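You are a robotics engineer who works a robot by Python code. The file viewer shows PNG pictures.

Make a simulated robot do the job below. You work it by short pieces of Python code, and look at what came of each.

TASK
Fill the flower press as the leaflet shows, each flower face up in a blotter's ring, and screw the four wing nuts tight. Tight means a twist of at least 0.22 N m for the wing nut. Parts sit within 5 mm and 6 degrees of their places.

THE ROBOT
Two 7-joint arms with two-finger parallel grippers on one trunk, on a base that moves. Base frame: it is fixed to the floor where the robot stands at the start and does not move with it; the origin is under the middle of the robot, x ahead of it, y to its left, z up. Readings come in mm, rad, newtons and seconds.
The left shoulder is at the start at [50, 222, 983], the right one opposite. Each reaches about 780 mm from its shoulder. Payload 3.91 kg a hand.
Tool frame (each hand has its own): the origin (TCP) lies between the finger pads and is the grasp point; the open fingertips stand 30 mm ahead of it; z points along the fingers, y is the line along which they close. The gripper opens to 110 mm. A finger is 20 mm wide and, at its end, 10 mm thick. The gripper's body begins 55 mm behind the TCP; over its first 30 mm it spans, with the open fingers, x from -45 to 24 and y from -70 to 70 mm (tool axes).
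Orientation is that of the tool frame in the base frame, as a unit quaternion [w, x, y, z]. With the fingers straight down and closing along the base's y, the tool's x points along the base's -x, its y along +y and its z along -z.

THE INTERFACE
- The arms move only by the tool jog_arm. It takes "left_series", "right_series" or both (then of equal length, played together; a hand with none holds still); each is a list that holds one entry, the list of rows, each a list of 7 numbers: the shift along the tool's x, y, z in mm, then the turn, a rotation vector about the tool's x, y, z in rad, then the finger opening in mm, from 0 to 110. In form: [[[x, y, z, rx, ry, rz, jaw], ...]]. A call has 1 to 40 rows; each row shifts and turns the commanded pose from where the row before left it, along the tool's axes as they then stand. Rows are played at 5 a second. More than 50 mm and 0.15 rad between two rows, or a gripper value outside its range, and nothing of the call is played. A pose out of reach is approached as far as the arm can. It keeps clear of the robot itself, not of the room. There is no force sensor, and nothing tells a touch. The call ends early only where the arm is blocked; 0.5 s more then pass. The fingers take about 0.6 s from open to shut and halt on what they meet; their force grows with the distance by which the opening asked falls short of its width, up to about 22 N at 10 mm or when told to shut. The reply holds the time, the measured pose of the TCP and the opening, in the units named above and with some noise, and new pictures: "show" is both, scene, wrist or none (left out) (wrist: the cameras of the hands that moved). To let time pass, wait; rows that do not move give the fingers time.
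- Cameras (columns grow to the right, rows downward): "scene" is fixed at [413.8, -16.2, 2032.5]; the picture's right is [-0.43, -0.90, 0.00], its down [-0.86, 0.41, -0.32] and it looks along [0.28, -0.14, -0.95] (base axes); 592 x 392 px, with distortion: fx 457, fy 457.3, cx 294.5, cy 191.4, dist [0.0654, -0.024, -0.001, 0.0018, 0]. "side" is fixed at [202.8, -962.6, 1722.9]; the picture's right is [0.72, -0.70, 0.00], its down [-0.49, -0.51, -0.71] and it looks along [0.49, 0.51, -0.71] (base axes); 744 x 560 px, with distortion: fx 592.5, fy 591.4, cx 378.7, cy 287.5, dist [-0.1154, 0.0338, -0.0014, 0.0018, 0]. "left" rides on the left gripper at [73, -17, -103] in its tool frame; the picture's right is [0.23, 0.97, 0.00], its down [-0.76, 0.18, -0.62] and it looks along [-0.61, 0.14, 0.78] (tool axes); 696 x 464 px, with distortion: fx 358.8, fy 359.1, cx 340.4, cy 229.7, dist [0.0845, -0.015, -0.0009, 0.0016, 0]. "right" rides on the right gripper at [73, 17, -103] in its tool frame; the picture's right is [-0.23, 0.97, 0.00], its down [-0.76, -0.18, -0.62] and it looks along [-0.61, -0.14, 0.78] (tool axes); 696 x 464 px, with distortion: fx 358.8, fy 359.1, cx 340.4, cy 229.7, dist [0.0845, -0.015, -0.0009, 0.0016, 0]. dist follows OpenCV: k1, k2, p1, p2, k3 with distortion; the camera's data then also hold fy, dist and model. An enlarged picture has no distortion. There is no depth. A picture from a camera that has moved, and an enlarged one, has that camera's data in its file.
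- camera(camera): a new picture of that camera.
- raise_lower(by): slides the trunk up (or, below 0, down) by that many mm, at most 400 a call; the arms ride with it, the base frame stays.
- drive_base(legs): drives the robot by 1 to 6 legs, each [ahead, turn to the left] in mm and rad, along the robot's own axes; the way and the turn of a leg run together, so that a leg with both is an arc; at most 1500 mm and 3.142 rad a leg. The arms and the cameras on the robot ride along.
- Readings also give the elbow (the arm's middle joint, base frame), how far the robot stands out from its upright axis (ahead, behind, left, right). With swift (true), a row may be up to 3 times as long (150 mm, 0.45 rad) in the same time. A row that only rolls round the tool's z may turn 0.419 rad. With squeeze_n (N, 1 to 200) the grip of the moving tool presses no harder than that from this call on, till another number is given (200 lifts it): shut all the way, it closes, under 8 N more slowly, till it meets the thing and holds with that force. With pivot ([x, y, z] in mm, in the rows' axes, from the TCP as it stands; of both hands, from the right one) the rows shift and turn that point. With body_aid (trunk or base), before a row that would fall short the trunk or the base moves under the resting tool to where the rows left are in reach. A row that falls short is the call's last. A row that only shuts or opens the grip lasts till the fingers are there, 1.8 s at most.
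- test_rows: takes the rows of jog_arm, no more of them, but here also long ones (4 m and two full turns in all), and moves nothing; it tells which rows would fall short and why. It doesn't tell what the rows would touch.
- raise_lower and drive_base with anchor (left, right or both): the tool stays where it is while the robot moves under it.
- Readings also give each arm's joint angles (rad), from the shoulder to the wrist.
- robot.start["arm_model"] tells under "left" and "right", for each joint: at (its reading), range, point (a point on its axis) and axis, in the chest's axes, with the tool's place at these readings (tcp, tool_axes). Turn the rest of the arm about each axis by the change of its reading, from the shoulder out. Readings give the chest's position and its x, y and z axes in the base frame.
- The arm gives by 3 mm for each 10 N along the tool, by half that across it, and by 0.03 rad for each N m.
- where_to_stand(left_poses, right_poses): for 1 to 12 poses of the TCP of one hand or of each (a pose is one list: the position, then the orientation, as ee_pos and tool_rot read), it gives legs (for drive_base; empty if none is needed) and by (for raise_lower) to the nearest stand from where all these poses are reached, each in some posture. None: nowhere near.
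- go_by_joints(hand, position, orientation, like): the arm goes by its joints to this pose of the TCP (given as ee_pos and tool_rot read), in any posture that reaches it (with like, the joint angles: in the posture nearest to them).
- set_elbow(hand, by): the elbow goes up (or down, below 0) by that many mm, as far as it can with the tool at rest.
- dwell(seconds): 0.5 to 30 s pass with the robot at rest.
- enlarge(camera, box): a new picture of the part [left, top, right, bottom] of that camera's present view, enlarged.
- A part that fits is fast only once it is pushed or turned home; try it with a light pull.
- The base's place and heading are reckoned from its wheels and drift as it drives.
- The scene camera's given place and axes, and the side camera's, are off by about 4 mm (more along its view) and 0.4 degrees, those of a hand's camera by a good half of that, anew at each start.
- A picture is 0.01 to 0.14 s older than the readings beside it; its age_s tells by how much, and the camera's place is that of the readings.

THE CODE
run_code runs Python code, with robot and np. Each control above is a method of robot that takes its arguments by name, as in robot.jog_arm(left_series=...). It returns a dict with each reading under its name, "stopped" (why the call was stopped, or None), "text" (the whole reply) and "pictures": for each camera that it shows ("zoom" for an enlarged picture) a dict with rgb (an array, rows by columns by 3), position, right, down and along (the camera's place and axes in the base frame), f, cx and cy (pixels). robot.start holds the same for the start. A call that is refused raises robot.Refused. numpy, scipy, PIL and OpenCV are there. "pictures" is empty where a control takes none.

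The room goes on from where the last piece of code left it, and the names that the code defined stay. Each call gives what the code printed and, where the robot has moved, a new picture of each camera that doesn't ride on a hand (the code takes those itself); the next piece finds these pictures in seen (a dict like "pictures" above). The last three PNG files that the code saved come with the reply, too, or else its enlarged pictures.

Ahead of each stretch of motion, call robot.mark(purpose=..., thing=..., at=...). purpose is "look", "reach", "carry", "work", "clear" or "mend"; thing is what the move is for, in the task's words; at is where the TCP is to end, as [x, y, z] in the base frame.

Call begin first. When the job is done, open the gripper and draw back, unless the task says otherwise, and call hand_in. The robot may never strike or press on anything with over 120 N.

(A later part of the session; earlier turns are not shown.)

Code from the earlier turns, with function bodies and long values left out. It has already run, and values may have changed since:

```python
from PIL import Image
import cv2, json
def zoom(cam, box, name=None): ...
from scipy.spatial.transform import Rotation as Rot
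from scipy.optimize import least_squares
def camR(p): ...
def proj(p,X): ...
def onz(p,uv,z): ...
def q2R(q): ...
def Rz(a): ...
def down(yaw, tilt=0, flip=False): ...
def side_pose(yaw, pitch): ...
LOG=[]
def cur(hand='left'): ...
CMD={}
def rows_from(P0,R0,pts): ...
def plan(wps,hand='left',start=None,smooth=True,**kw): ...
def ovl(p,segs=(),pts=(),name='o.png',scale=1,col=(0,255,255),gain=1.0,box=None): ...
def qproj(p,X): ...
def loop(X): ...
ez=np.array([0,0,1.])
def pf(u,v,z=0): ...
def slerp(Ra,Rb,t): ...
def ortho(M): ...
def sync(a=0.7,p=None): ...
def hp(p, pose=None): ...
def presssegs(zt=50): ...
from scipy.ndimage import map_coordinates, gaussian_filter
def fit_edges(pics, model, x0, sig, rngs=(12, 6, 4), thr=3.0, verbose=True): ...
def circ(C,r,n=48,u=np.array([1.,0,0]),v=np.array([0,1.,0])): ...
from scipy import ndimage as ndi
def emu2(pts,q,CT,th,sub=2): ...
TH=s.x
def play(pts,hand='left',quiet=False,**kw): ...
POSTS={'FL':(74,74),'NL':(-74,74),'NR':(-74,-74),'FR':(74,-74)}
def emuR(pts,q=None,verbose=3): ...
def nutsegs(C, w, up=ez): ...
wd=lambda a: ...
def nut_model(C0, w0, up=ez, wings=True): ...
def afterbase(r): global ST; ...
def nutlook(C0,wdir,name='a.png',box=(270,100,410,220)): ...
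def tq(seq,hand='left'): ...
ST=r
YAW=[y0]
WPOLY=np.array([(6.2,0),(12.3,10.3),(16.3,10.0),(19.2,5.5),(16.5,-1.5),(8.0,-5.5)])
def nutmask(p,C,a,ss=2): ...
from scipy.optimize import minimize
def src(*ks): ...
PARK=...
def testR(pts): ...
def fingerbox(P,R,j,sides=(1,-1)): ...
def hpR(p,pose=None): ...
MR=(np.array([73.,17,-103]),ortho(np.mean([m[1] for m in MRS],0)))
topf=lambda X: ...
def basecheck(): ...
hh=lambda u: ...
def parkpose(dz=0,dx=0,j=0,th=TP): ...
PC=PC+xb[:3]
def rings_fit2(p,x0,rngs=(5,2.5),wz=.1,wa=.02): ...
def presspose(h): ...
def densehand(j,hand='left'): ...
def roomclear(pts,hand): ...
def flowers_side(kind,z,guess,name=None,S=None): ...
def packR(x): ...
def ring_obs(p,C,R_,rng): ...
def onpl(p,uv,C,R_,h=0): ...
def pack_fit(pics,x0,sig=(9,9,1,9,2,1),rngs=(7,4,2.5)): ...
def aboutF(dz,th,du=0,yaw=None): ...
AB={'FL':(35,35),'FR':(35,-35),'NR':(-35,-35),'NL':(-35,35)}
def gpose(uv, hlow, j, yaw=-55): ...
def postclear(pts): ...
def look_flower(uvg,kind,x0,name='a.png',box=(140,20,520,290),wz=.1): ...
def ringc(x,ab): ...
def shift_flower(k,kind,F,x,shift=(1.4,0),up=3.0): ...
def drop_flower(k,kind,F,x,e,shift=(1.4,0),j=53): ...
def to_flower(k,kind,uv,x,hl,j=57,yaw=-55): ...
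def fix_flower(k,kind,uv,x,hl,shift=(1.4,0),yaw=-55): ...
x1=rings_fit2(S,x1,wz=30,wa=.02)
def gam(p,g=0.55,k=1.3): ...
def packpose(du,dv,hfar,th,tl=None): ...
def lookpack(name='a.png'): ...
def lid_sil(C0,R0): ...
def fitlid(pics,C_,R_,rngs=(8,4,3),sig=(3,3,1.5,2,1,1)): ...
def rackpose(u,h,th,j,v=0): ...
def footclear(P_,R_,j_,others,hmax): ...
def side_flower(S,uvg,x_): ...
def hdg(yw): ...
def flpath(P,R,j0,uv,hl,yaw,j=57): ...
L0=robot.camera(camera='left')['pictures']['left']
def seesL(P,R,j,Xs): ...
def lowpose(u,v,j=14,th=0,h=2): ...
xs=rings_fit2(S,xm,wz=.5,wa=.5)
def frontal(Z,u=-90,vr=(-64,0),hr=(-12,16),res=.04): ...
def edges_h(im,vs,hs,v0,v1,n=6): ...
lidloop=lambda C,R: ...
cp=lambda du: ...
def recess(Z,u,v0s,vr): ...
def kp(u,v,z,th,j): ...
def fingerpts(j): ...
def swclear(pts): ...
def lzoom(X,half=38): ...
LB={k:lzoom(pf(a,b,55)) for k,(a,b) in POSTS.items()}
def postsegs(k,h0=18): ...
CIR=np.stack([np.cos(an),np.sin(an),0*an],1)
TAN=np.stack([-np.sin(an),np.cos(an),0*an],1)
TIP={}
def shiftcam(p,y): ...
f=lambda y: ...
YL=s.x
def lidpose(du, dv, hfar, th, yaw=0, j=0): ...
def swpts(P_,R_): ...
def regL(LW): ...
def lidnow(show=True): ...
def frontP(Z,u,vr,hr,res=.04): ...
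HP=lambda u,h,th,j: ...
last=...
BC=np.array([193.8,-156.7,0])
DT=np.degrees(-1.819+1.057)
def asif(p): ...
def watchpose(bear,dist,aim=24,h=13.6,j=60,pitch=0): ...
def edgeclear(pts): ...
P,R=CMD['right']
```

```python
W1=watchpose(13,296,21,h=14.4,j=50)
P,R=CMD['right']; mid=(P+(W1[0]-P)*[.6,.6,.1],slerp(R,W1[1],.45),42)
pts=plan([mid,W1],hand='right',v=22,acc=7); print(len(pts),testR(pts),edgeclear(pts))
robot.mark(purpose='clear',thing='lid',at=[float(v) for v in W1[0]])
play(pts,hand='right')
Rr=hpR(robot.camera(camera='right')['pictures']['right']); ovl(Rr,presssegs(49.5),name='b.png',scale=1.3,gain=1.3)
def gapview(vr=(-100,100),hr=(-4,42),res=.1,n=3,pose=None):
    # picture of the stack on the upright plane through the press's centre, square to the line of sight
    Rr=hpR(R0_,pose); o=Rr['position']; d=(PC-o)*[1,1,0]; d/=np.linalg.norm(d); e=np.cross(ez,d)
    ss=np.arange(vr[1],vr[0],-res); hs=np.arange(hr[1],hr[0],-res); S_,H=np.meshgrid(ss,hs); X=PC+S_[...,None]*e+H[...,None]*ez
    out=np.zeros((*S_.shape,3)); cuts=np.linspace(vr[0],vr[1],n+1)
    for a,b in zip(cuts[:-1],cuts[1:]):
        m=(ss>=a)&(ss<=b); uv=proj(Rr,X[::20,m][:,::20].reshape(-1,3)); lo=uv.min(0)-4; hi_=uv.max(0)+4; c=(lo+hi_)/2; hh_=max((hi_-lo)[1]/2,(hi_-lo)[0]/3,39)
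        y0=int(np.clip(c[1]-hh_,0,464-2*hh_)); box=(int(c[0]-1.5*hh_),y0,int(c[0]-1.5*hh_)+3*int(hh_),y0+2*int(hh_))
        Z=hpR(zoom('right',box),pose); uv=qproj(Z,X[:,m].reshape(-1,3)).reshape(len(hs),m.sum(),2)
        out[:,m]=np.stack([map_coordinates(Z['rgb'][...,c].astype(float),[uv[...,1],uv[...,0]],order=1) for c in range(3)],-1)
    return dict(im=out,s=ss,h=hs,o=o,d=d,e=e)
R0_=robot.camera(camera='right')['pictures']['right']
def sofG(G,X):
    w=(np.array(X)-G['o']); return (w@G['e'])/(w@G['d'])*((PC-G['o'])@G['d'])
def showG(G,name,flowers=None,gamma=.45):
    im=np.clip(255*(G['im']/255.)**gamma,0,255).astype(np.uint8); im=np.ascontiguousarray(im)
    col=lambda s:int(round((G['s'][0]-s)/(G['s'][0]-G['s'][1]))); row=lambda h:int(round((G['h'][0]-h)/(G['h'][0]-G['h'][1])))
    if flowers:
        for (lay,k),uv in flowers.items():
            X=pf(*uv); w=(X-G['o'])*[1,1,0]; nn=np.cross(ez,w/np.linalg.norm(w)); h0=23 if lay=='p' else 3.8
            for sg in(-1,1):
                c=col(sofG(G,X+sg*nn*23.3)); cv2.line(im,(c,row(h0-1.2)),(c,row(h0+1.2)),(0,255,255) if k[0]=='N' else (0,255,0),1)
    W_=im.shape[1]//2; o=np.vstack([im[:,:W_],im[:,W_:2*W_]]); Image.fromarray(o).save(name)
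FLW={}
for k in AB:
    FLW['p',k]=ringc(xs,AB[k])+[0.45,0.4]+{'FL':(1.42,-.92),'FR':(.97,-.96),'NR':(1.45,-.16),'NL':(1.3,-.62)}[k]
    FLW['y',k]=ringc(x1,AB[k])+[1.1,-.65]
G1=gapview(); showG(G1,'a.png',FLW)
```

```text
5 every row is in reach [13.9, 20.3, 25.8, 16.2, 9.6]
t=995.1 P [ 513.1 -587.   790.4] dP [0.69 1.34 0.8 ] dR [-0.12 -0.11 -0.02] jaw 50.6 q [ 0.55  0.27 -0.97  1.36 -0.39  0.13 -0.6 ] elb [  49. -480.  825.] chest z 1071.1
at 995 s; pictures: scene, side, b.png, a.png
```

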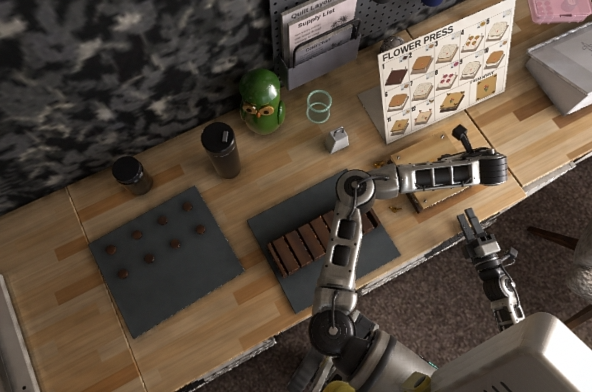

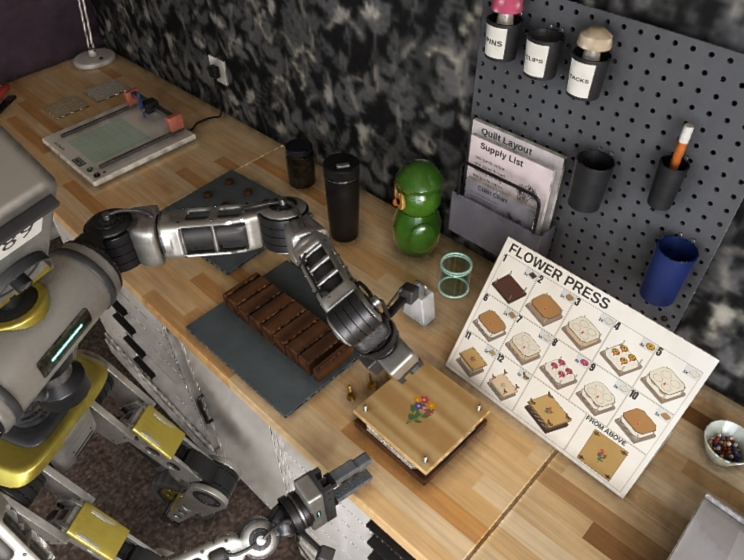

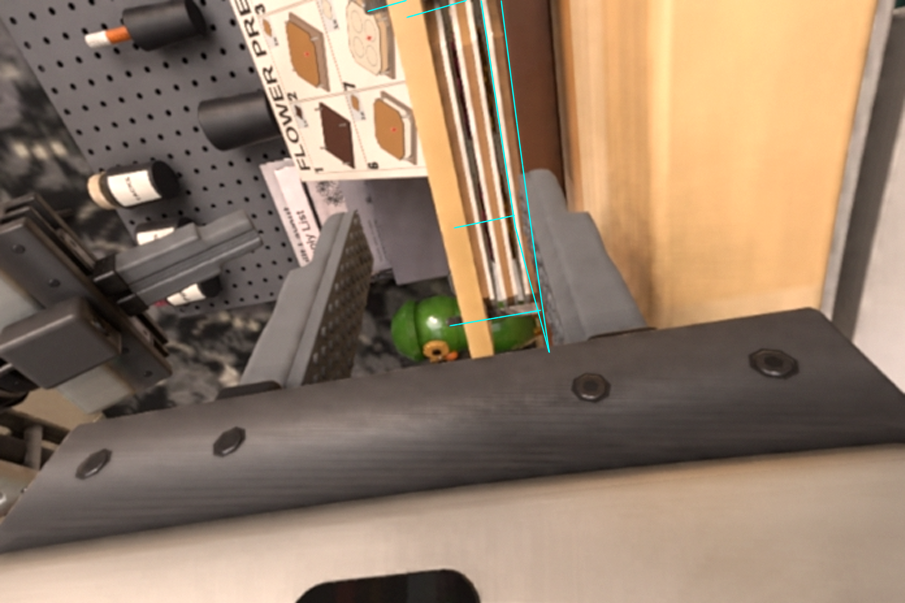

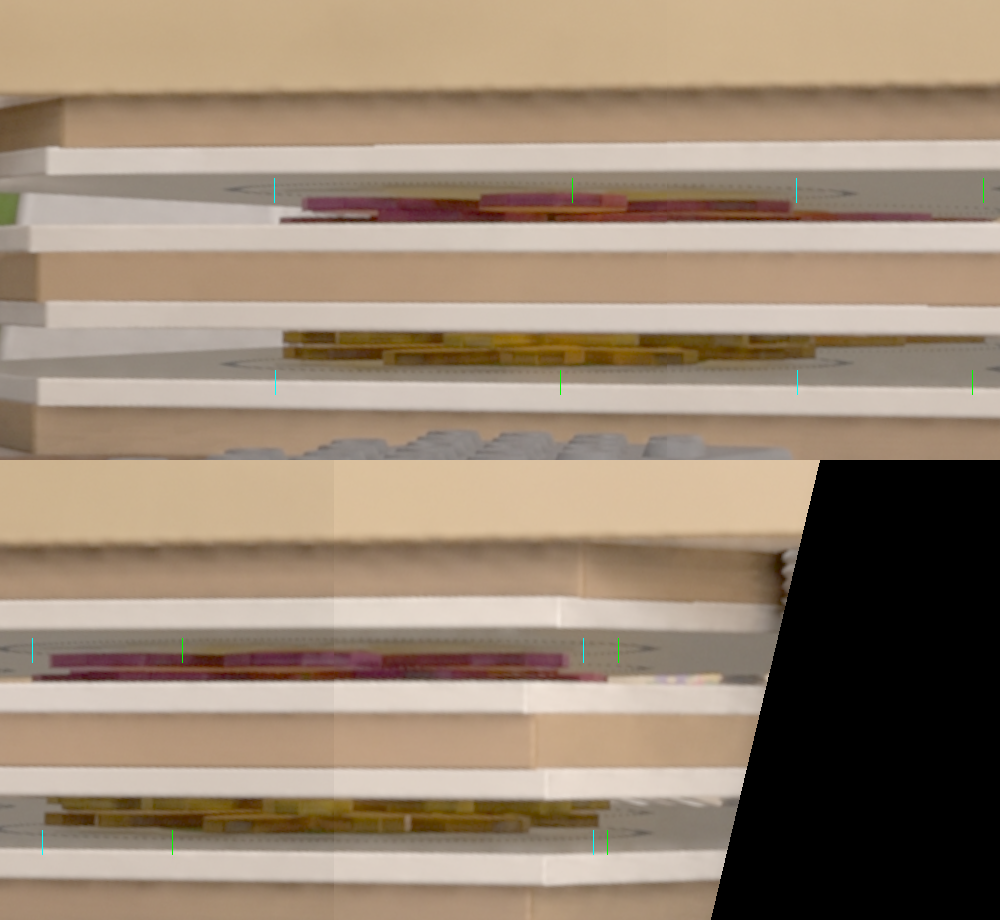

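```python
P,R=CMD['right']; PL,RL=CMD['left']
for bear,dist,aim in((-2,340,24),(-2,350,24),(-2,365,24),(0,365,24),(-3,350,22)):
    W=watchpose(bear,dist,aim,h=42,j=54)
    a=plan([W],hand='right'); fs=np.linspace(0,1,12)[1:]
    path=[(BC+Rz(-DT*f)@(W[0]-BC),Rz(-DT*f)@W[1],54) for f in fs]
    pathL=[(PL,RL,0)]*len(a)+[(BC+Rz(-DT*f)@(PL-BC),Rz(-DT*f)@RL,0) for f in fs]
    WB=watchpose(-10,360,20,h=14.4,j=54); b=plan([asif(WB)],hand='right',start=path[-1])
    t=robot.test_rows(right_series=[rows_from(P,R,a+path+b)],left_series=[rows_from(PL,RL,pathL+[pathL[-1]]*len(b))])['text']; o=emuR(a+path,verbose=0)
    print(bear,dist,aim,W[0].round(),edgeclear([W]),t[:150],o[-1][0].round(2))
INRACK=[]
o=emu2(pathL,ST['left_joint angles'],(np.array(ST['chest position']),ortho(np.array(ST['chest axes']).T)),TH)
for q_,E,W_,e in o[::3]+[o[-1]]: print(q_.round(2),E.round(),round(e,1))
# parked nuts, from the left camera
LW=shiftcam(hp(zoom('left',(120,0,570,300))),YL)
NPK={}
for k,uv in(('FL',(141,53)),('FR',(128,180)),('NL',(114,293)),('NR',(101,411))):
    NPK[k]=onz(LW,(np.array(uv)+.5)/1.3-.5,751.5); print(k,NPK[k],PARK[k]-NPK[k])
```

```text
-2 340 24 [ 473. -547.  817.] [38.3] right hand would fall short: row 17 (row 17: the arm would meet the robot's body; short by 7.0 mm and 0.017 rad; the last pose is in reach with the tr [ 0.55 -0.36 -1.35  1.07 -0.4   0.04 -0.71]
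-2 350 24 [ 463. -547.  817.] [40.4] every row is in reach [ 0.56 -0.32 -1.37  1.12 -0.38  0.03 -0.7 ]
-2 365 24 [ 448. -547.  817.] [44.6] every row is in reach [ 0.57 -0.27 -1.38  1.19 -0.36  0.01 -0.7 ]
0 365 24 [ 447. -555.  817.] [45.1] every row is in reach [ 0.63 -0.27 -1.4   1.14 -0.34  0.06 -0.66]
-3 350 22 [ 463. -539.  817.] [40.4] every row is in reach [ 0.56 -0.31 -1.39  1.15 -0.37  0.02 -0.7 ]
[ 1.58  0.46 -1.44  1.35  1.02 -1.78 -1.47] [ 649. -270. 1075.] 0.0
[ 1.59  0.47 -1.46  1.35  1.04 -1.77 -1.46] [ 649. -270. 1078.] 0.0
[ 1.59  0.7  -1.46  1.53  1.06 -1.82 -1.39] [ 684. -211. 1077.] 0.0
[ 1.61  1.05 -1.48  1.75  1.1  -1.85 -1.31] [ 710. -110. 1079.] 0.0
[ 1.64  1.4  -1.5   1.94  1.13 -1.87 -1.28] [ 698.   -5. 1077.] 0.0
[ 1.63  1.78 -1.47  2.07  1.13 -1.88 -1.32] [ 649.   93. 1071.] 0.0
[ 1.63  1.78 -1.47  2.07  1.13 -1.88 -1.32] [ 649.   93. 1071.] 0.0
FL [ 778.82 -463.5   751.5 ] [ 3.18  8.5  31.8 ]
FR [ 731.25 -456.32  751.5 ] [ 3.75  6.32 31.8 ]
NL [ 686.92 -448.69  751.5 ] [ 1.08  5.69 31.8 ]
NR [ 638.53 -440.99  751.5 ] [ 2.47  5.99 31.8 ]
at 995 s; pictures: scene, side, 1639_zoom.png
```

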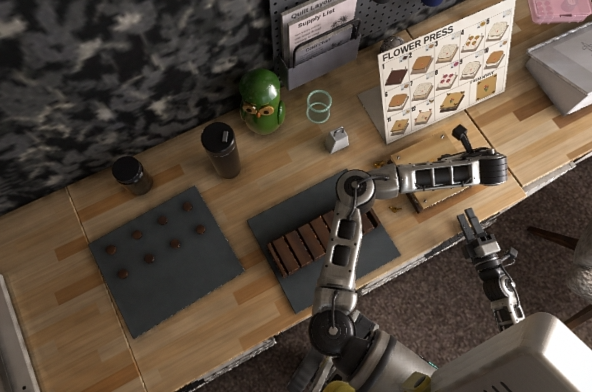

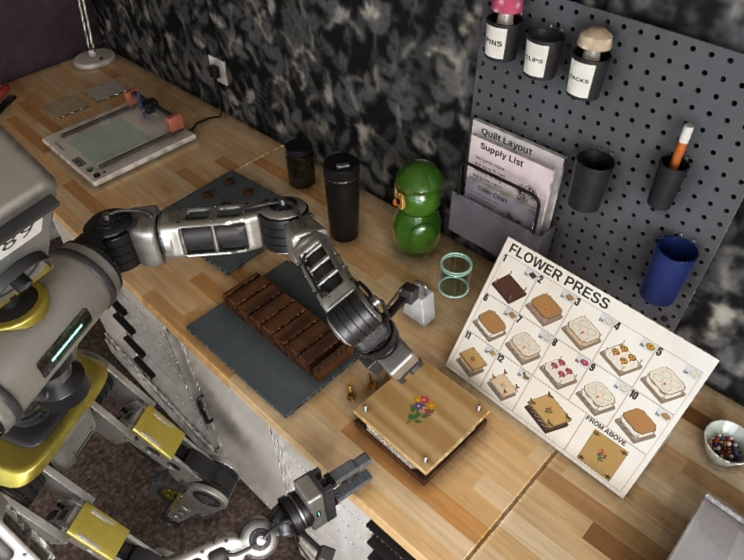

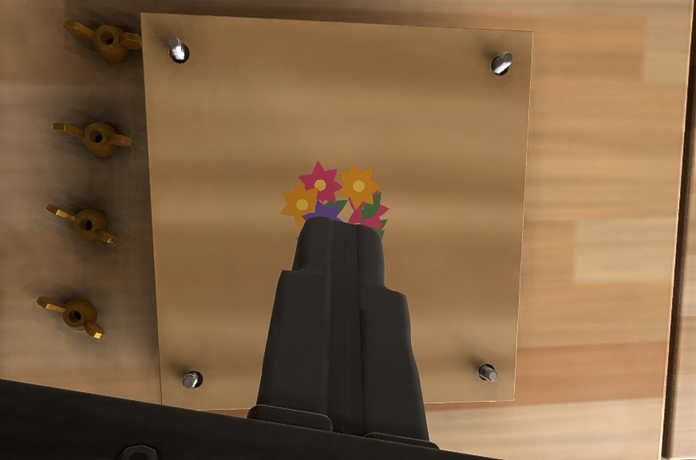

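```python
WA=watchpose(-2,362,24,h=42,j=54)
pts=plan([WA],hand='right',v=24,acc=8); print(edgeclear(pts))
robot.mark(purpose='mend',thing='wing nut',at=[float(v) for v in NPK['FL']+[0,0,32]])
play(pts,hand='right')
r=robot.drive_base(legs=[[0,-0.762]],anchor='both'); afterbase(r); print(r['text'][:300]); print(r['right_joint angles'],r['left_elbow'],r['right_elbow'])
print(CMD['left'][0]-PL,CMD['right'][0]-WA[0])
R0_=robot.camera(camera='right')['pictures']['right']; ovl(hpR(R0_),presssegs(49.5),name='b.png',scale=1.3,gain=1.2)
Lf=hp(robot.camera(camera='left')['pictures']['left']); ovl(Lf,presssegs(49.5)[:4],name='a.png',scale=1.3)
```

```text
[11.8, 16.1, 24.5, 33.7, 39.6, 43.4]
t=996.9 P [ 451.8 -546.8  819.8] dP [ 0.34 -0.19  2.6 ] dR [-0.22  0.05 -0.13] jaw 53.7 q [ 0.16  0.25 -0.77  1.83 -0.58 -0.29 -0.73] elb [   7. -391.  783.] chest z 1071.1
None 1003.8 [196.0, -157.9, -1.81] [194.9, -156.6, 1068.0] [661.1, -556.3, 948.8] [456.6, -544.5, 818.2] [1.463, 1.785, -1.316, 2.07, 1.157, -1.847, -1.311] 0.0
time_s: 1003.8
left_ee_pos: [661.1, -556.3, 948.8]
left_tool_rot: [0.024, 0.963, -0.08, 0.254]
left_opening: 0.0
left_joint angles: [1.463, 1.785, -1.316, 2.07, 1.157, -1.847, -1.311]
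left_elbow: [696.7, -280.6, 1078.6]
right_ee_pos: [456.6, -544.5, 818.2]
right_tool_rot: [-0.376, 0.375, -0.598, 0.6
[0.576, -0.286, -1.375, 1.178, -0.384, -0.002, -0.677] [696.7, -280.6, 1078.6] [31.5, -327.9, 835.9]
[2.79 3.95 0.6 ] [5.14 2.11 1.  ]
at 1004 s; pictures: scene, side, b.png, a.png
```

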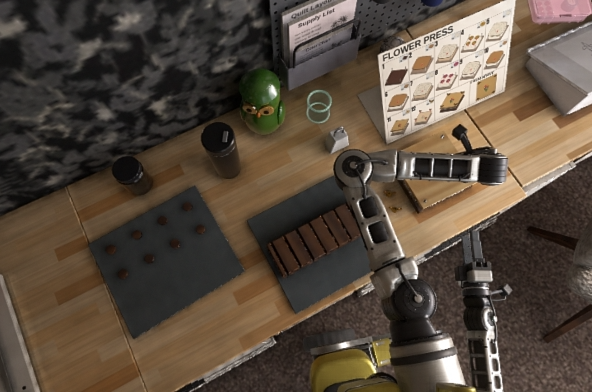

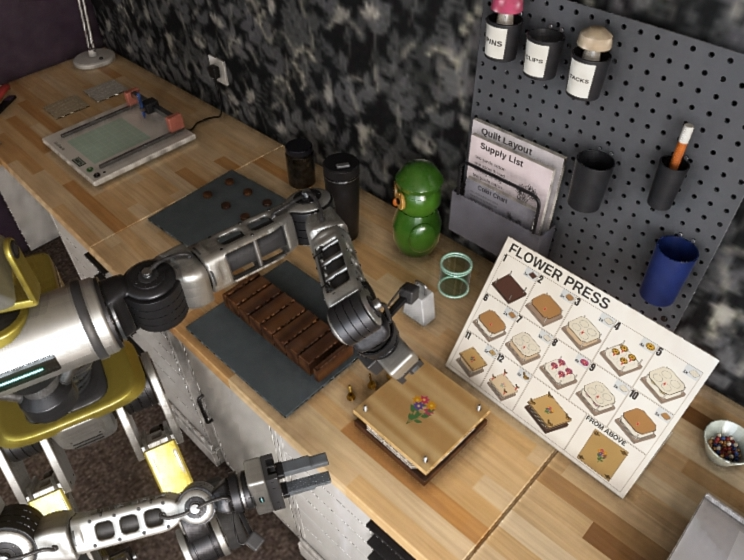

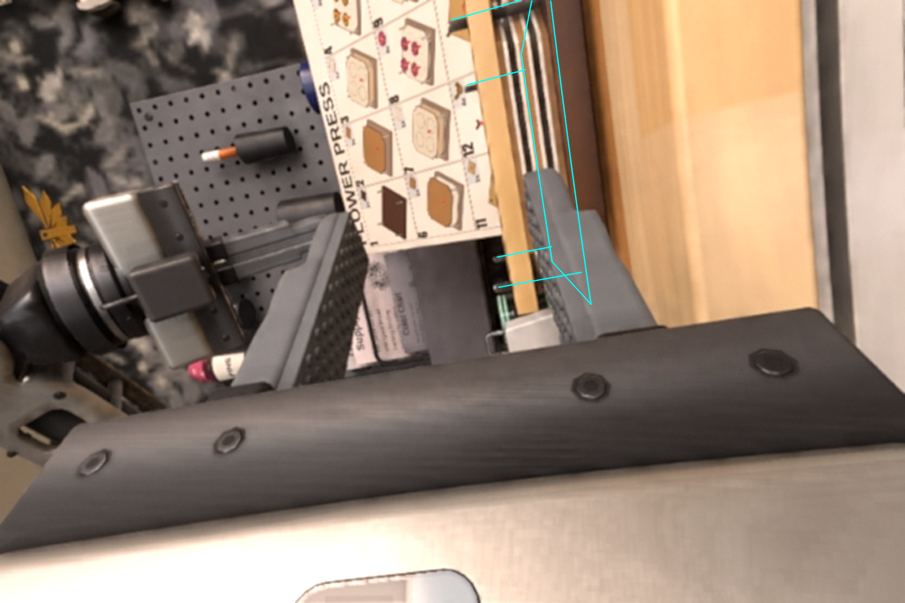

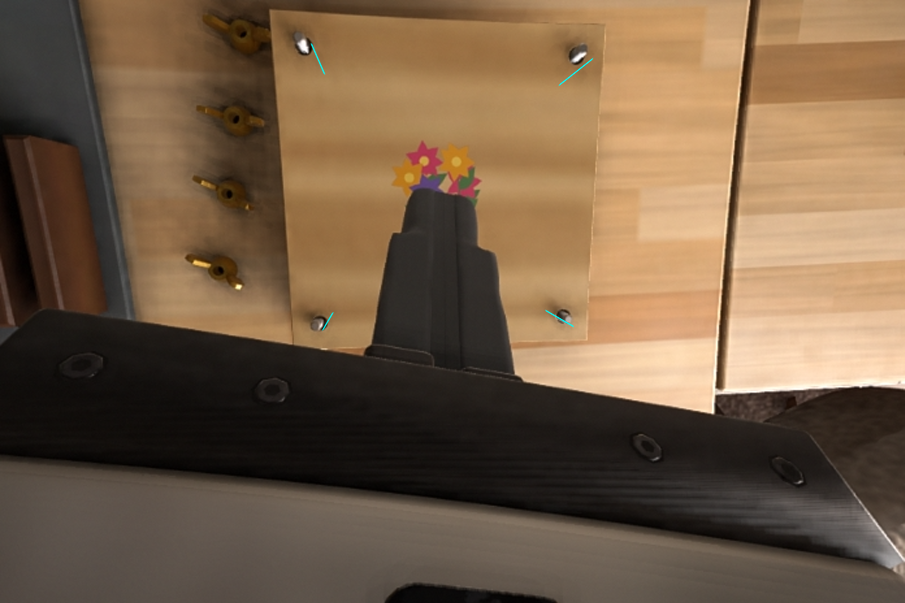

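```python
for i in range(2): sync(0.7 if i==0 else .5)
LZ={k:hp(zoom('left',LB[k])) for k in LB}; TIP2={}
for k in LZ:
    X0=onz(LZ[k],TIP[k],PC[2]+49.5)
    x=fit_edges([LZ[k]],lambda x,p:(X0+[x[0],x[1],0]+CIR*(2+x[2]),TAN),[0,0,0],(1,1,.1),rngs=(6,3),thr=1.5,verbose=False)
    X1=X0+[x[0],x[1],0]; TIP2[k]=qproj(LZ[k],X1)[0]; print(k,(TIP2[k]-TIP[k]).round(1),x.round(2),X1-pf(*POSTS[k],49.5))
f=lambda y:np.concatenate([(qproj(shiftcam(LZ[k],y),pf(*POSTS[k],49.5))[0]-TIP2[k]) for k in TIP]+[y/np.array([9,9,9,2,.25,.25])])
s=least_squares(f,np.zeros(6)); YL2=s.x; print(YL2,YL,s.fun.round(1))
# right camera
R0_=robot.camera(camera='right')['pictures']['right']
def rzoom(X,half=39,pose=None):
    uv=proj(hpR(R0_,pose),X)[0]; x0=int(np.clip(uv[0]-half*1.5,0,696-3*half)); y0=int(np.clip(uv[1]-half,0,464-2*half)); return (x0,y0,x0+3*half,y0+2*half)
RB={k:rzoom(pf(*POSTS[k],58)) for k in POSTS}; print(RB)
ims=[]
for k in('FL','FR','NL','NR'):
    Z=hpR(zoom('right',RB[k])); ovl(Z,[(pf(*POSTS[k],38.5),pf(*POSTS[k],49.5))]+loop(circ(pf(*POSTS[k],49.5),3)),name='t.png',scale=.75,gain=1.3); ims.append(np.array(Image.open('t.png')))
Image.fromarray(np.vstack([np.hstack(ims[:2]),np.hstack(ims[2:])])).save('a.png'); print(topf(Z['position']))
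ovl(hp(zoom('left',(120,0,570,300))),[],name='t.png')
```

```text
sync [ 0.15 -0.16  0.24] [-0.02 -0.09 -0.07]
sync [ 0.05 -0.05  0.07] [-0.01 -0.03 -0.02]
FL [-2.7 -0.7] [0.05 0.28 0.02] [3.05 5.88 0.  ]
NL [ 1.8 -1.6] [ 0.2  -0.22  0.21] [1.65 3.9  0.  ]
NR [ 2.5 -5. ] [ 0.67 -0.29  0.06] [3.8  2.72 0.  ]
FR [-3.9 -4.3] [0.43 0.5  0.17] [4.82 4.92 0.  ]
[-3.31 -4.51 -2.19 -0.77 -0.22 -0.12] [-0.84 -1.11 -1.7  -0.2  -0.36  0.32] [-0.2  0.4  0.5 -0.1 -0.2 -0.2 -0.1 -0.2 -0.4 -0.5 -0.2 -0.4 -0.9 -0.5]
{'FL': (316, 159, 433, 237), 'NL': (313, 183, 430, 261), 'NR': (276, 0, 393, 78), 'FR': (292, 27, 409, 105)}
[-356.22   20.81   42.7 ]
at 1004 s; pictures: a.png, t.png
```

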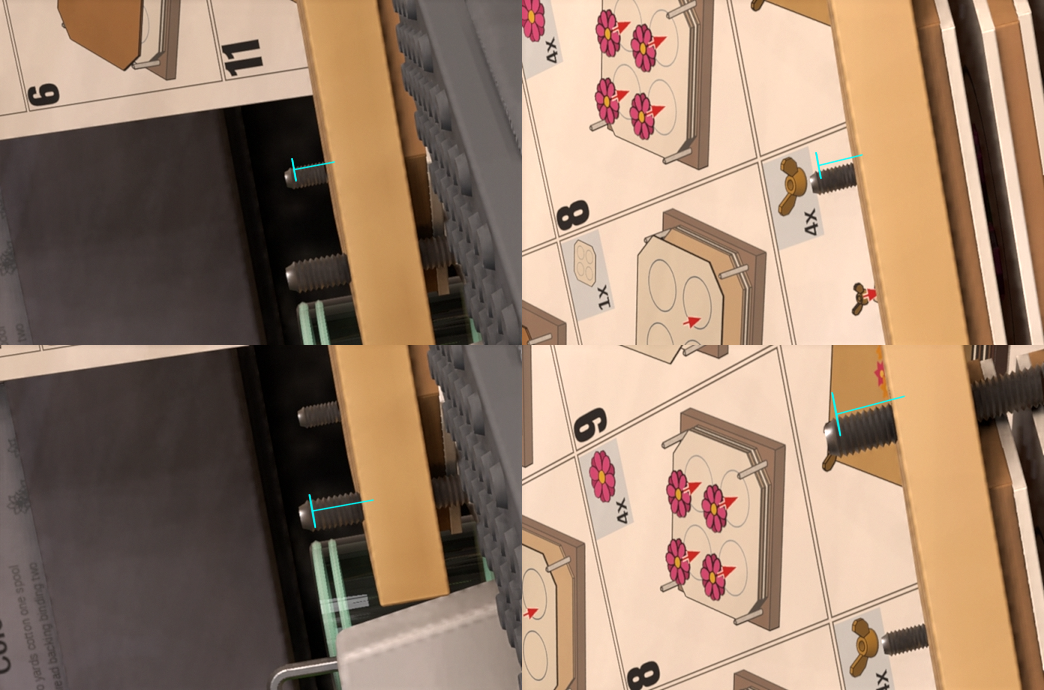

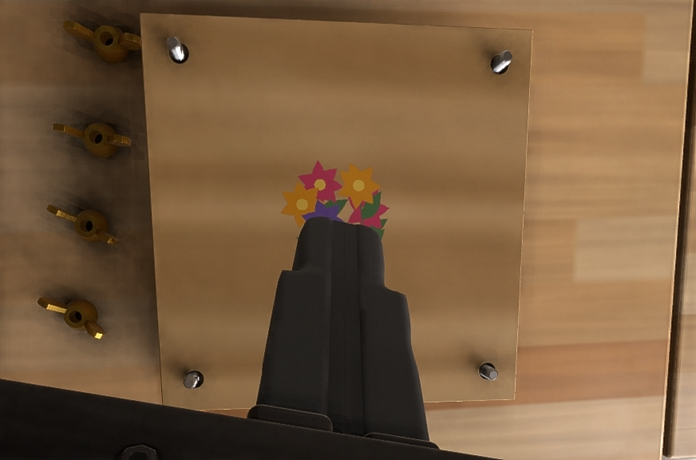

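```python
pickR={'FL':(286,178),'FR':(290,184),'NL':(301,172),'NR':(304,97)}
RZ={k:hpR(zoom('right',RB[k])) for k in RB}
def post_sil(k,h0=40,h1=48,top=True):
    def m(x,p):
        B=pf(*POSTS[k],0); d=(B-p['position'])*[1,1,0]; d/=np.linalg.norm(d); e=np.cross(ez,d); B=B+e*x[0]
        hs=np.linspace(h0,h1,10); X=[B+s*e*(2.75+x[2])+ez*h for s in(-1,1) for h in hs]; T=[ez]*20
        if top: X+=[B+e*s+ez*(49.5+x[1]) for s in np.linspace(-1.2,1.2,8)]; T+=[e]*8
        return np.array(X),np.array(T)
    return m
def camfix(p,y):
    q=dict(p); Rr=Rot.from_rotvec(np.radians(y[3:])).as_matrix(); q['position']=np.array(p['position'])+y[:3]; q['right'],q['down'],q['along']=camR(p)@Rr.T; return q
sg=np.array([4,4,1.5,.6,.4,.6])
f=lambda y:np.concatenate([(qproj(camfix(RZ[k],y),pf(*POSTS[k],49.5))[0]-((np.array(pickR[k])+.5)/.75-.5)) for k in RZ]+[y/sg])
s=least_squares(f,np.zeros(6)); YR=s.x; print(YR,s.fun.round(1))
def rect(Z,k,sr=(-24,24),hr=(20,80),res=.1):
    B=pf(*POSTS[k],0); d=(B-Z['position'])*[1,1,0]; d/=np.linalg.norm(d); e=np.cross(ez,d)
    ss=np.arange(sr[1],sr[0],-res); hs=np.arange(hr[1],hr[0],-res); S_,H=np.meshgrid(ss,hs); X=B+S_[...,None]*e+H[...,None]*ez
    uv=qproj(Z,X.reshape(-1,3)).reshape(*S_.shape,2)
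    return np.stack([map_coordinates(Z['rgb'][...,c].astype(float),[uv[...,1],uv[...,0]],order=1) for c in range(3)],-1),ss,hs
ims=[]
for k in('NL','FL','FR','NR'):
    Z=camfix(RZ[k],YR); x=fit_edges([Z],post_sil(k),[0,0,0],(2,2,.3),rngs=(6,4),thr=1.5,verbose=False)
    im,ss,hs=rect(Z,k,(-12,12),(20,60)); pr=im[:,np.abs(np.abs(ss)-7)<2.5]
    print(k,x.round(2),edges_h(pr,np.zeros(pr.shape[1])+1,hs,0,2,4)); ims.append(im)
Image.fromarray(np.clip(255*(np.hstack(ims)/255.)**.7,0,255).astype(np.uint8)).save('a.png'); print(topf(Z['position']))
# left reading frame <- press frame
def toL(X):
    Rr=Rz(YL2[3]); c=pf(0,0,50); return c+Rr.T@(np.array(X)-YL2[:3]-c)
for k in POSTS: print(k,toL(pf(*POSTS[k],49.5)),toL(NPK[k]))
P,R=CMD['left']
def firstpath(C,yaw,zh):
    Ph=np.array([C[0],C[1],zh]); fs=(.15,.35,.55,.75,.92,1)
    wps=[(P+(Ph-P)*np.array([min(1,f_*1.15),min(1,f_*1.15),f_**1.6]),down(-10+(yaw+10)*f_,30*max(0,1-f_*1.5),True),16*min(1,f_*2)) for f_ in fs]
    return plan(wps,v=42,w=.36,acc=14)
pts=firstpath(toL(NPK['FL']),262,812); print(len(pts),tq(pts),postclear(pts))
o=emu2(pts,ST['left_joint angles'],(np.array(ST['chest position']),ortho(np.array(ST['chest axes']).T)),TH)
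for (q_,E,W_,e),p_ in list(zip(o,pts))[::3]+[(o[-1],pts[-1])]: print(p_[0].round(),q_.round(2),E.round(),round(e,1))
```

```text
[-5.25 -0.04 -2.15  0.05  0.04 -0.36] [ 0.5  0.2 -0.2  0.   0.5 -0.  -0.8 -0.2 -1.3 -0.  -1.4  0.1  0.1 -0.6]
NL [0.01 0.22 0.05] [(52.3, 34.9), (45.7, 34.1), (39.3, 37.4), (25.4, 53.3)]
FL [0.22 0.43 0.07] [(59.8, 5.8), (58.2, 32.9), (38.8, 70.6), (36.8, 7.0)]
FR [ 0.05  0.12 -0.15] [(52.2, 3.3), (49.9, 4.9), (38.5, 14.8), (36.7, 6.5)]
NR [-0.23  0.01 -0.11] [(54.8, 10.1), (53.7, 10.4), (25.4, 25.2), (24.3, 10.4)]
[-361.47   20.86   40.55]
FL [ 763.55 -498.86  809.89] [ 780.5  -457.75  753.69]
NL [ 615.62 -503.52  809.89] [ 688.42 -444.17  753.69]
NR [ 620.28 -651.45  809.89] [ 639.92 -437.12  753.69]
FR [ 768.21 -646.79  809.89] [ 732.85 -451.21  753.69]
16 every row is in reach 22.9
[ 664. -554.  948.] [ 1.45  1.77 -1.3   2.04  1.19 -1.88 -1.22] [ 696. -288. 1078.] 0.0
[ 690. -532.  938.] [ 1.39  1.74 -1.26  1.75  1.43 -2.   -0.54] [ 695. -298. 1080.] 0.0
[ 720. -508.  914.] [ 1.32  1.89 -1.3   1.6   1.68 -1.78  0.25] [ 697. -256. 1092.] 0.0
[ 750. -483.  881.] [ 1.29  2.06 -1.44  1.65  1.73 -1.48  1.14] [ 691. -209. 1104.] 0.0
[ 777. -460.  841.] [ 1.25  2.1  -1.57  1.63  1.72 -1.28  2.09] [ 688. -197. 1110.] 0.0
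[ 781. -458.  812.] [ 1.22  2.07 -1.65  1.6   1.74 -1.18  2.73] [ 690. -205. 1109.] 0.0
[ 781. -458.  812.] [ 1.22  2.07 -1.65  1.6   1.74 -1.18  2.73] [ 690. -205. 1109.] 0.0
at 1004 s; pictures: scene, side, a.png
```

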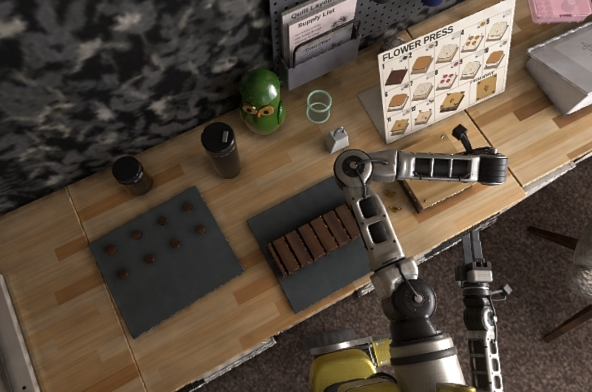

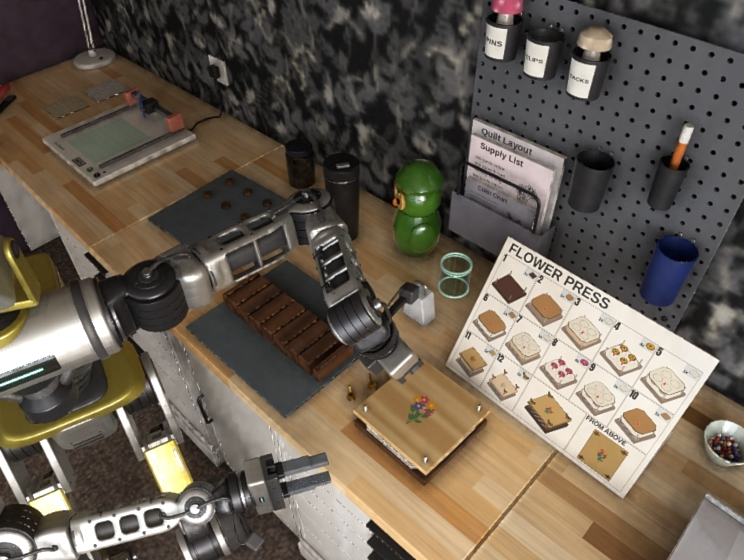

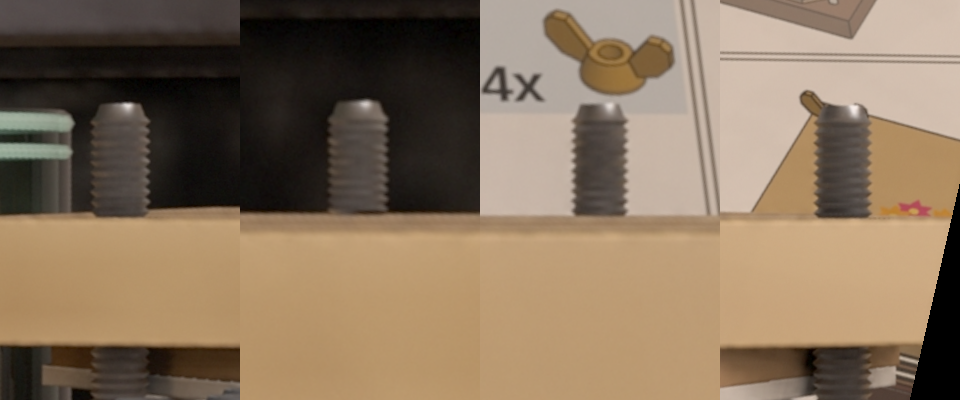

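```python
REF={k:rect(camfix(RZ[k],YR),k,(-24,24),(20,100)) for k in RZ}
robot.mark(purpose='mend',thing='wing nut',at=[float(v) for v in toL(NPK['FL'])+[0,0,32]])
play(pts,swift=True,squeeze_n=200); YAW[0]=262; sync(0.7)
C,Ct,Hz=nutlook(toL(NPK['FL'])-ez*1,262,box=(260,100,440,240))
```

```text
t=1007.4 P [ 781.5 -458.1  812.7] dP [ 1.   -0.35  0.7 ] dR [-0.1  -0.24  0.13] jaw 15.9 q [ 1.5   2.09 -1.77  1.6   1.6  -1.3   2.75] elb [ 689. -195. 1075.] chest z 1071.2
sync [1.31 0.22 0.91] [-0.11 -0.24  0.14]
fit [ 0.28  2.96 -3.97 -0.  ] n [20] med 0.57
nut [ 780.79 -454.79  748.72] in tool [-2.76  1.22 63.91]
at 1007 s; pictures: scene, side, a.png
```

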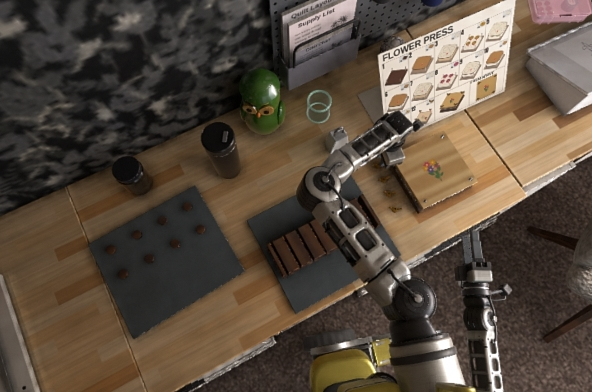

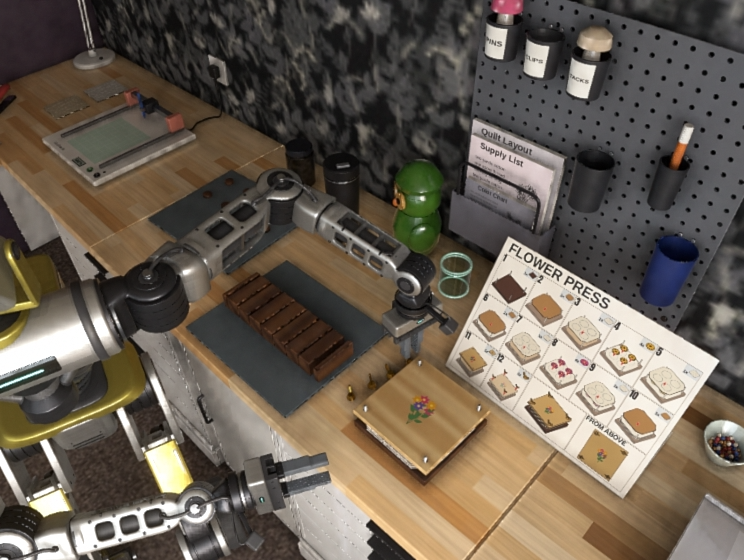

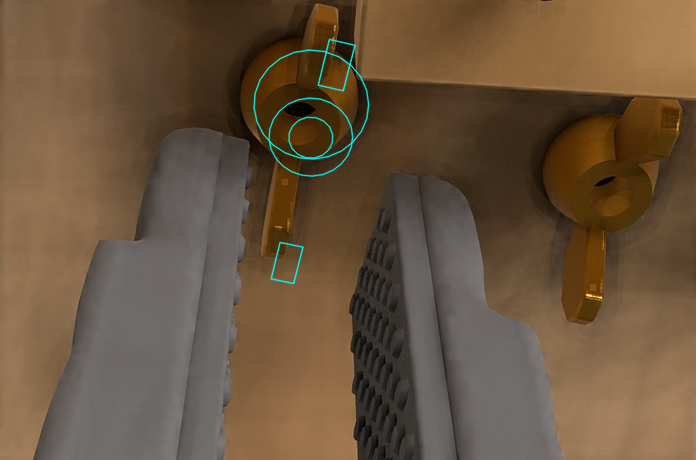

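```python
print(WPOLY)
def nutsil(Hz,C0,a0,sz=2.0,name='a.png'):
    im=gaussian_filter(Hz['rgb'].astype(float),(1,1,0)); ratio=im[...,2]/(im[...,0]+1)
    f=np.clip((0.27-ratio)/0.12+.5,0,1); w=ndi.binary_erosion(ratio<0.7,iterations=3)|False
    uv=qproj(Hz,C0-ez*2)[0]; sc=Hz['f']/np.linalg.norm(C0-Hz['position']); yy,xx=np.mgrid[:f.shape[0],:f.shape[1]]; w=w&(np.hypot(xx-uv[0],yy-uv[1])<27*sc)
    cost=lambda x:(((nutmask(Hz,C0+x[:3],a0+x[3],1)-f)**2)*w).sum()+30*(x[2]/sz)**2
    x=np.zeros(4)
    for st in(1.5,.5):
        x=minimize(cost,x,method='Nelder-Mead',options=dict(initial_simplex=x+np.vstack([np.zeros(4),np.diag([st,st,st,3*st])]),xatol=.03,fatol=1)).x
    C=C0+x[:3]; P,R=CMD['left']; Ct=R.T@(C-P); print('nut',C,'wing',round(a0+x[3],1),'in tool',Ct,'cost',round(cost(x)))
    if name:
        m=nutmask(Hz,C,a0+x[3]); o=np.clip(Hz['rgb']*1.4,0,255).astype(np.uint8); cs,_=cv2.findContours((m>.5).astype(np.uint8),cv2.RETR_EXTERNAL,cv2.CHAIN_APPROX_NONE); cv2.drawContours(o,cs,-1,(0,255,255),1)
        cv2.polylines(o,[(qproj(Hz,circ(C,3.3,24))*16).astype(np.int32)],True,(0,255,0),1,cv2.LINE_AA,4); Image.fromarray(o).save(name)
    return C,a0+x[3],Ct
Hz=hp(zoom('left',(250,80,460,220)))
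C,aw,Ct=nutsil(Hz,toL(NPK['FL'])-ez*1,262)
C2_,aw2,_=nutsil(Hz,toL(NPK['FR'])-ez*1,262,name='b.png')
```

```text
[[ 6.2  0. ]
 [12.3 10.3]
 [16.3 10. ]
 [19.2  5.5]
 [16.5 -1.5]
 [ 8.  -5.5]]
nut [ 782.83 -458.59  752.17] wing 263.5 in tool [ 0.73 -1.35 60.47] cost 1307
nut [ 733.87 -448.99  748.34] wing 262.5 in tool [-2.05 48.48 64.14] cost 955
at 1007 s; pictures: a.png, b.png
```

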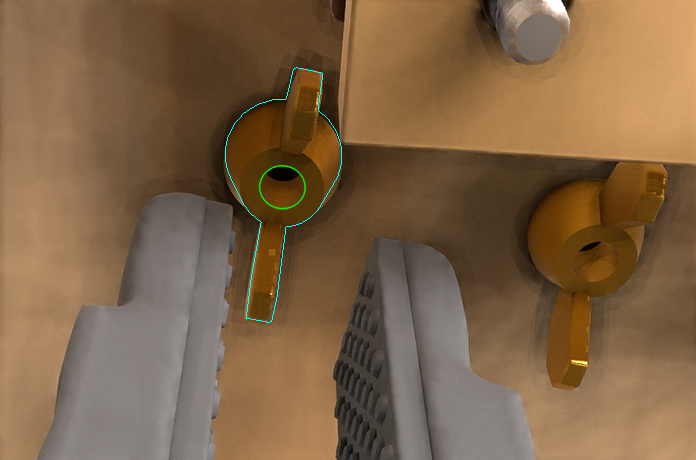

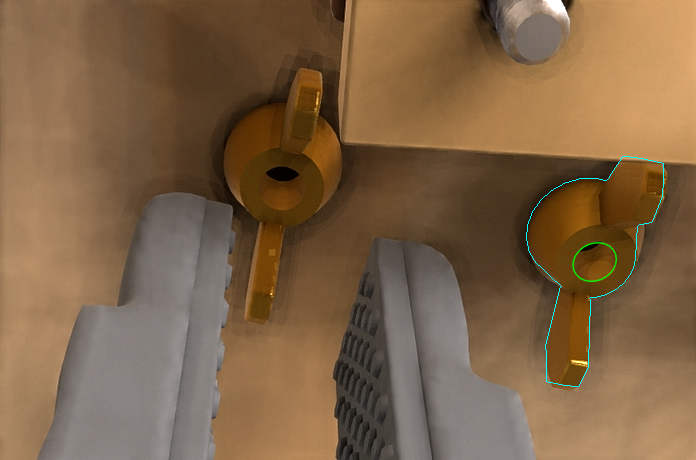

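```python
def take_nut(C,aw):
    Rn=down(aw,0,True); Pg=C-Rn@[0.0,-0.1,32.3]; YAW[0]=aw
    play(plan([(Pg+ez*10,Rn,16),(Pg,Rn,16)],v=12,acc=6),quiet=True)
    Hz=hp(zoom('left',(255,95,435,215))); C2,a2,Ct=nutsil(Hz,C,aw,name='b.png')
    return C2,Ct
C2,Ct=take_nut(C,aw)
P,R=CMD['left']
assert 30.8<Ct[2]<34.5 and np.linalg.norm(Ct[:2])<2
play([(P,R,0)])
Hz=hp(zoom('left',(255,95,435,215))); C2,a2,NT=nutsil(Hz,C2,aw)
```

```text
nut [ 784.32 -458.17  749.25] wing 264.4 in tool [-0.58 -1.53 35.22] cost 4391
Traceback (most recent call last):
  File "code332", line 8, in <module>
    assert 30.8<Ct[2]<34.5 and np.linalg.norm(Ct[:2])<2
           ^^^^^^^^^^^^^^^^^^^^^^^^^^^^^^^^^^^^^^^^^^^^
AssertionError
at 1008 s; pictures: scene, side, b.png
```

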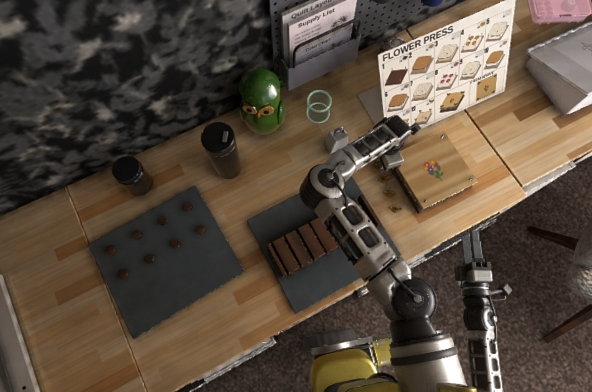

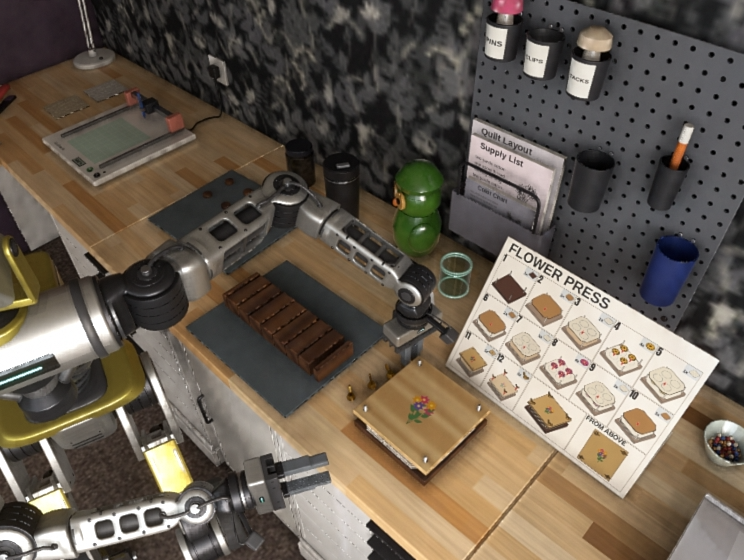

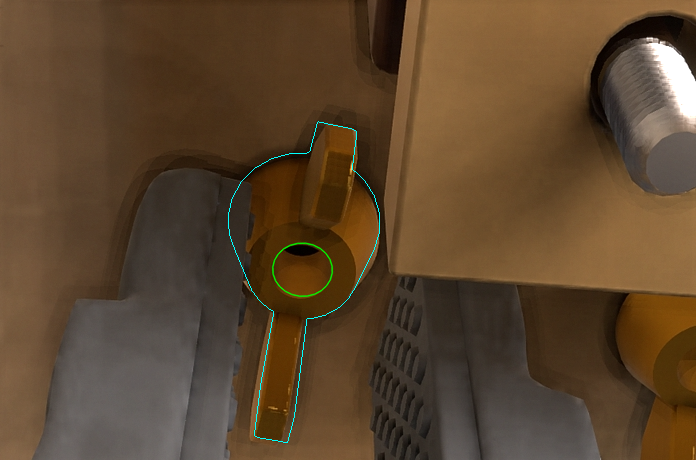

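```python
def nutrim(C0,aw,name='a.png',sz=3):
    P,R=CMD['left']; Hz=hp(zoom('left',(272,128,389,206))); Hg=dict(Hz); im=Hz['rgb'].astype(float)
    Hg['rgb']=np.clip(np.log(im+8)*110-200,0,255)
    x=fit_edges([Hg],nut_model(C0,wd(aw)),[0,0,0,0],(3,3,sz,.01),rngs=(8,5,4,3),thr=1.5); C=C0+x[:3]; Ct=R.T@(C-P); print('rim',C,'in tool',Ct)
    if name: ovl(Hz,nutsegs(C,wd(aw)),name=name,gain=1.6)
    return C,Ct
o=hp(L0)['position']; C0_=C2+(o-C2)*(2.0/(o-C2)[2])
C3_,Ct=nutrim(C0_,aw); C3_,Ct=nutrim(C3_,aw); print(cur()[0]-CMD['left'][0])
```

```text
fit [-0.    2.94 -4.95 -0.  ] n [49] med 0.69
rim [ 784.39 -456.32  746.3 ] in tool [-2.43 -1.39 38.17]
fit [-0.01  0.1  -0.19 -0.  ] n [49] med 0.59
rim [ 784.38 -456.22  746.11] in tool [-2.52 -1.37 38.36]
[-1.33 -0.12  0.23]
at 1008 s; pictures: a.png
```

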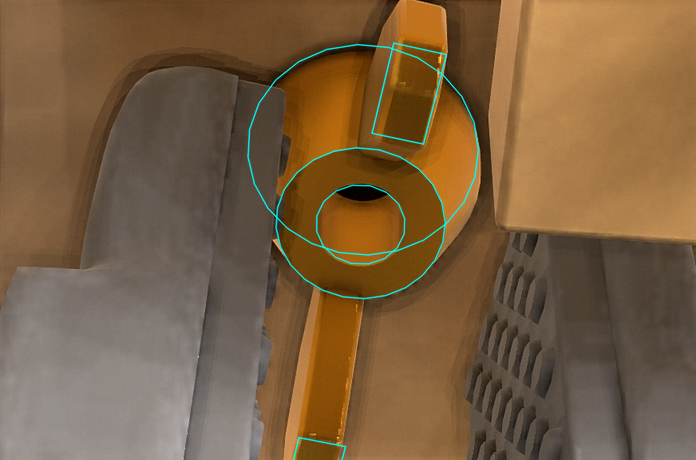

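```python
def fromL(X):
    Rr=Rz(YL2[3]); c=pf(0,0,50); return c+Rr@(np.array(X)-c)+YL2[:3]
P,R=CMD['left']; Pp=fromL(P); Rp=Rz(YL2[3])@R; print(topf(Pp))
R0_=robot.camera(camera='right')['pictures']['right']
Z=camfix(hpR(zoom('right',rzoom(Pp+ez*30,58))),YR)
body=[s for zz in(-55,) for s in loop([Pp+Rp@[a,b,zz] for a,b in((24,70),(24,-70),(-24,-70),(-24,70))])]
ovl(Z,body+fingerbox(Pp,Rp,16)+[s for k in('FL','NL') for s in loop(circ(pf(*POSTS[k],49.5),2))],name='a.png',scale=1.4,gain=1.6)
Lf=hp(zoom('left',(200,0,650,300)))
lid=[toL(pf(a,b-.9,38.3)) for a,b in((90,90),(-90,90),(-90,-90),(90,-90))]; bas=[toL(pf(a,b,0)) for a,b in((90,90),(-90,90),(-90,-90),(90,-90))]
ovl(Lf,loop(lid)+loop(bas)+loop(circ(toL(pf(74,74,49.5)),2))+[s for k in('FL','FR') for s in loop(circ(toL(NPK[k]),6.25))],name='b.png',scale=1.4,gain=1.4)
```

```text
[ 94.44 113.66  24.08]
at 1008 s; pictures: a.png, b.png
```

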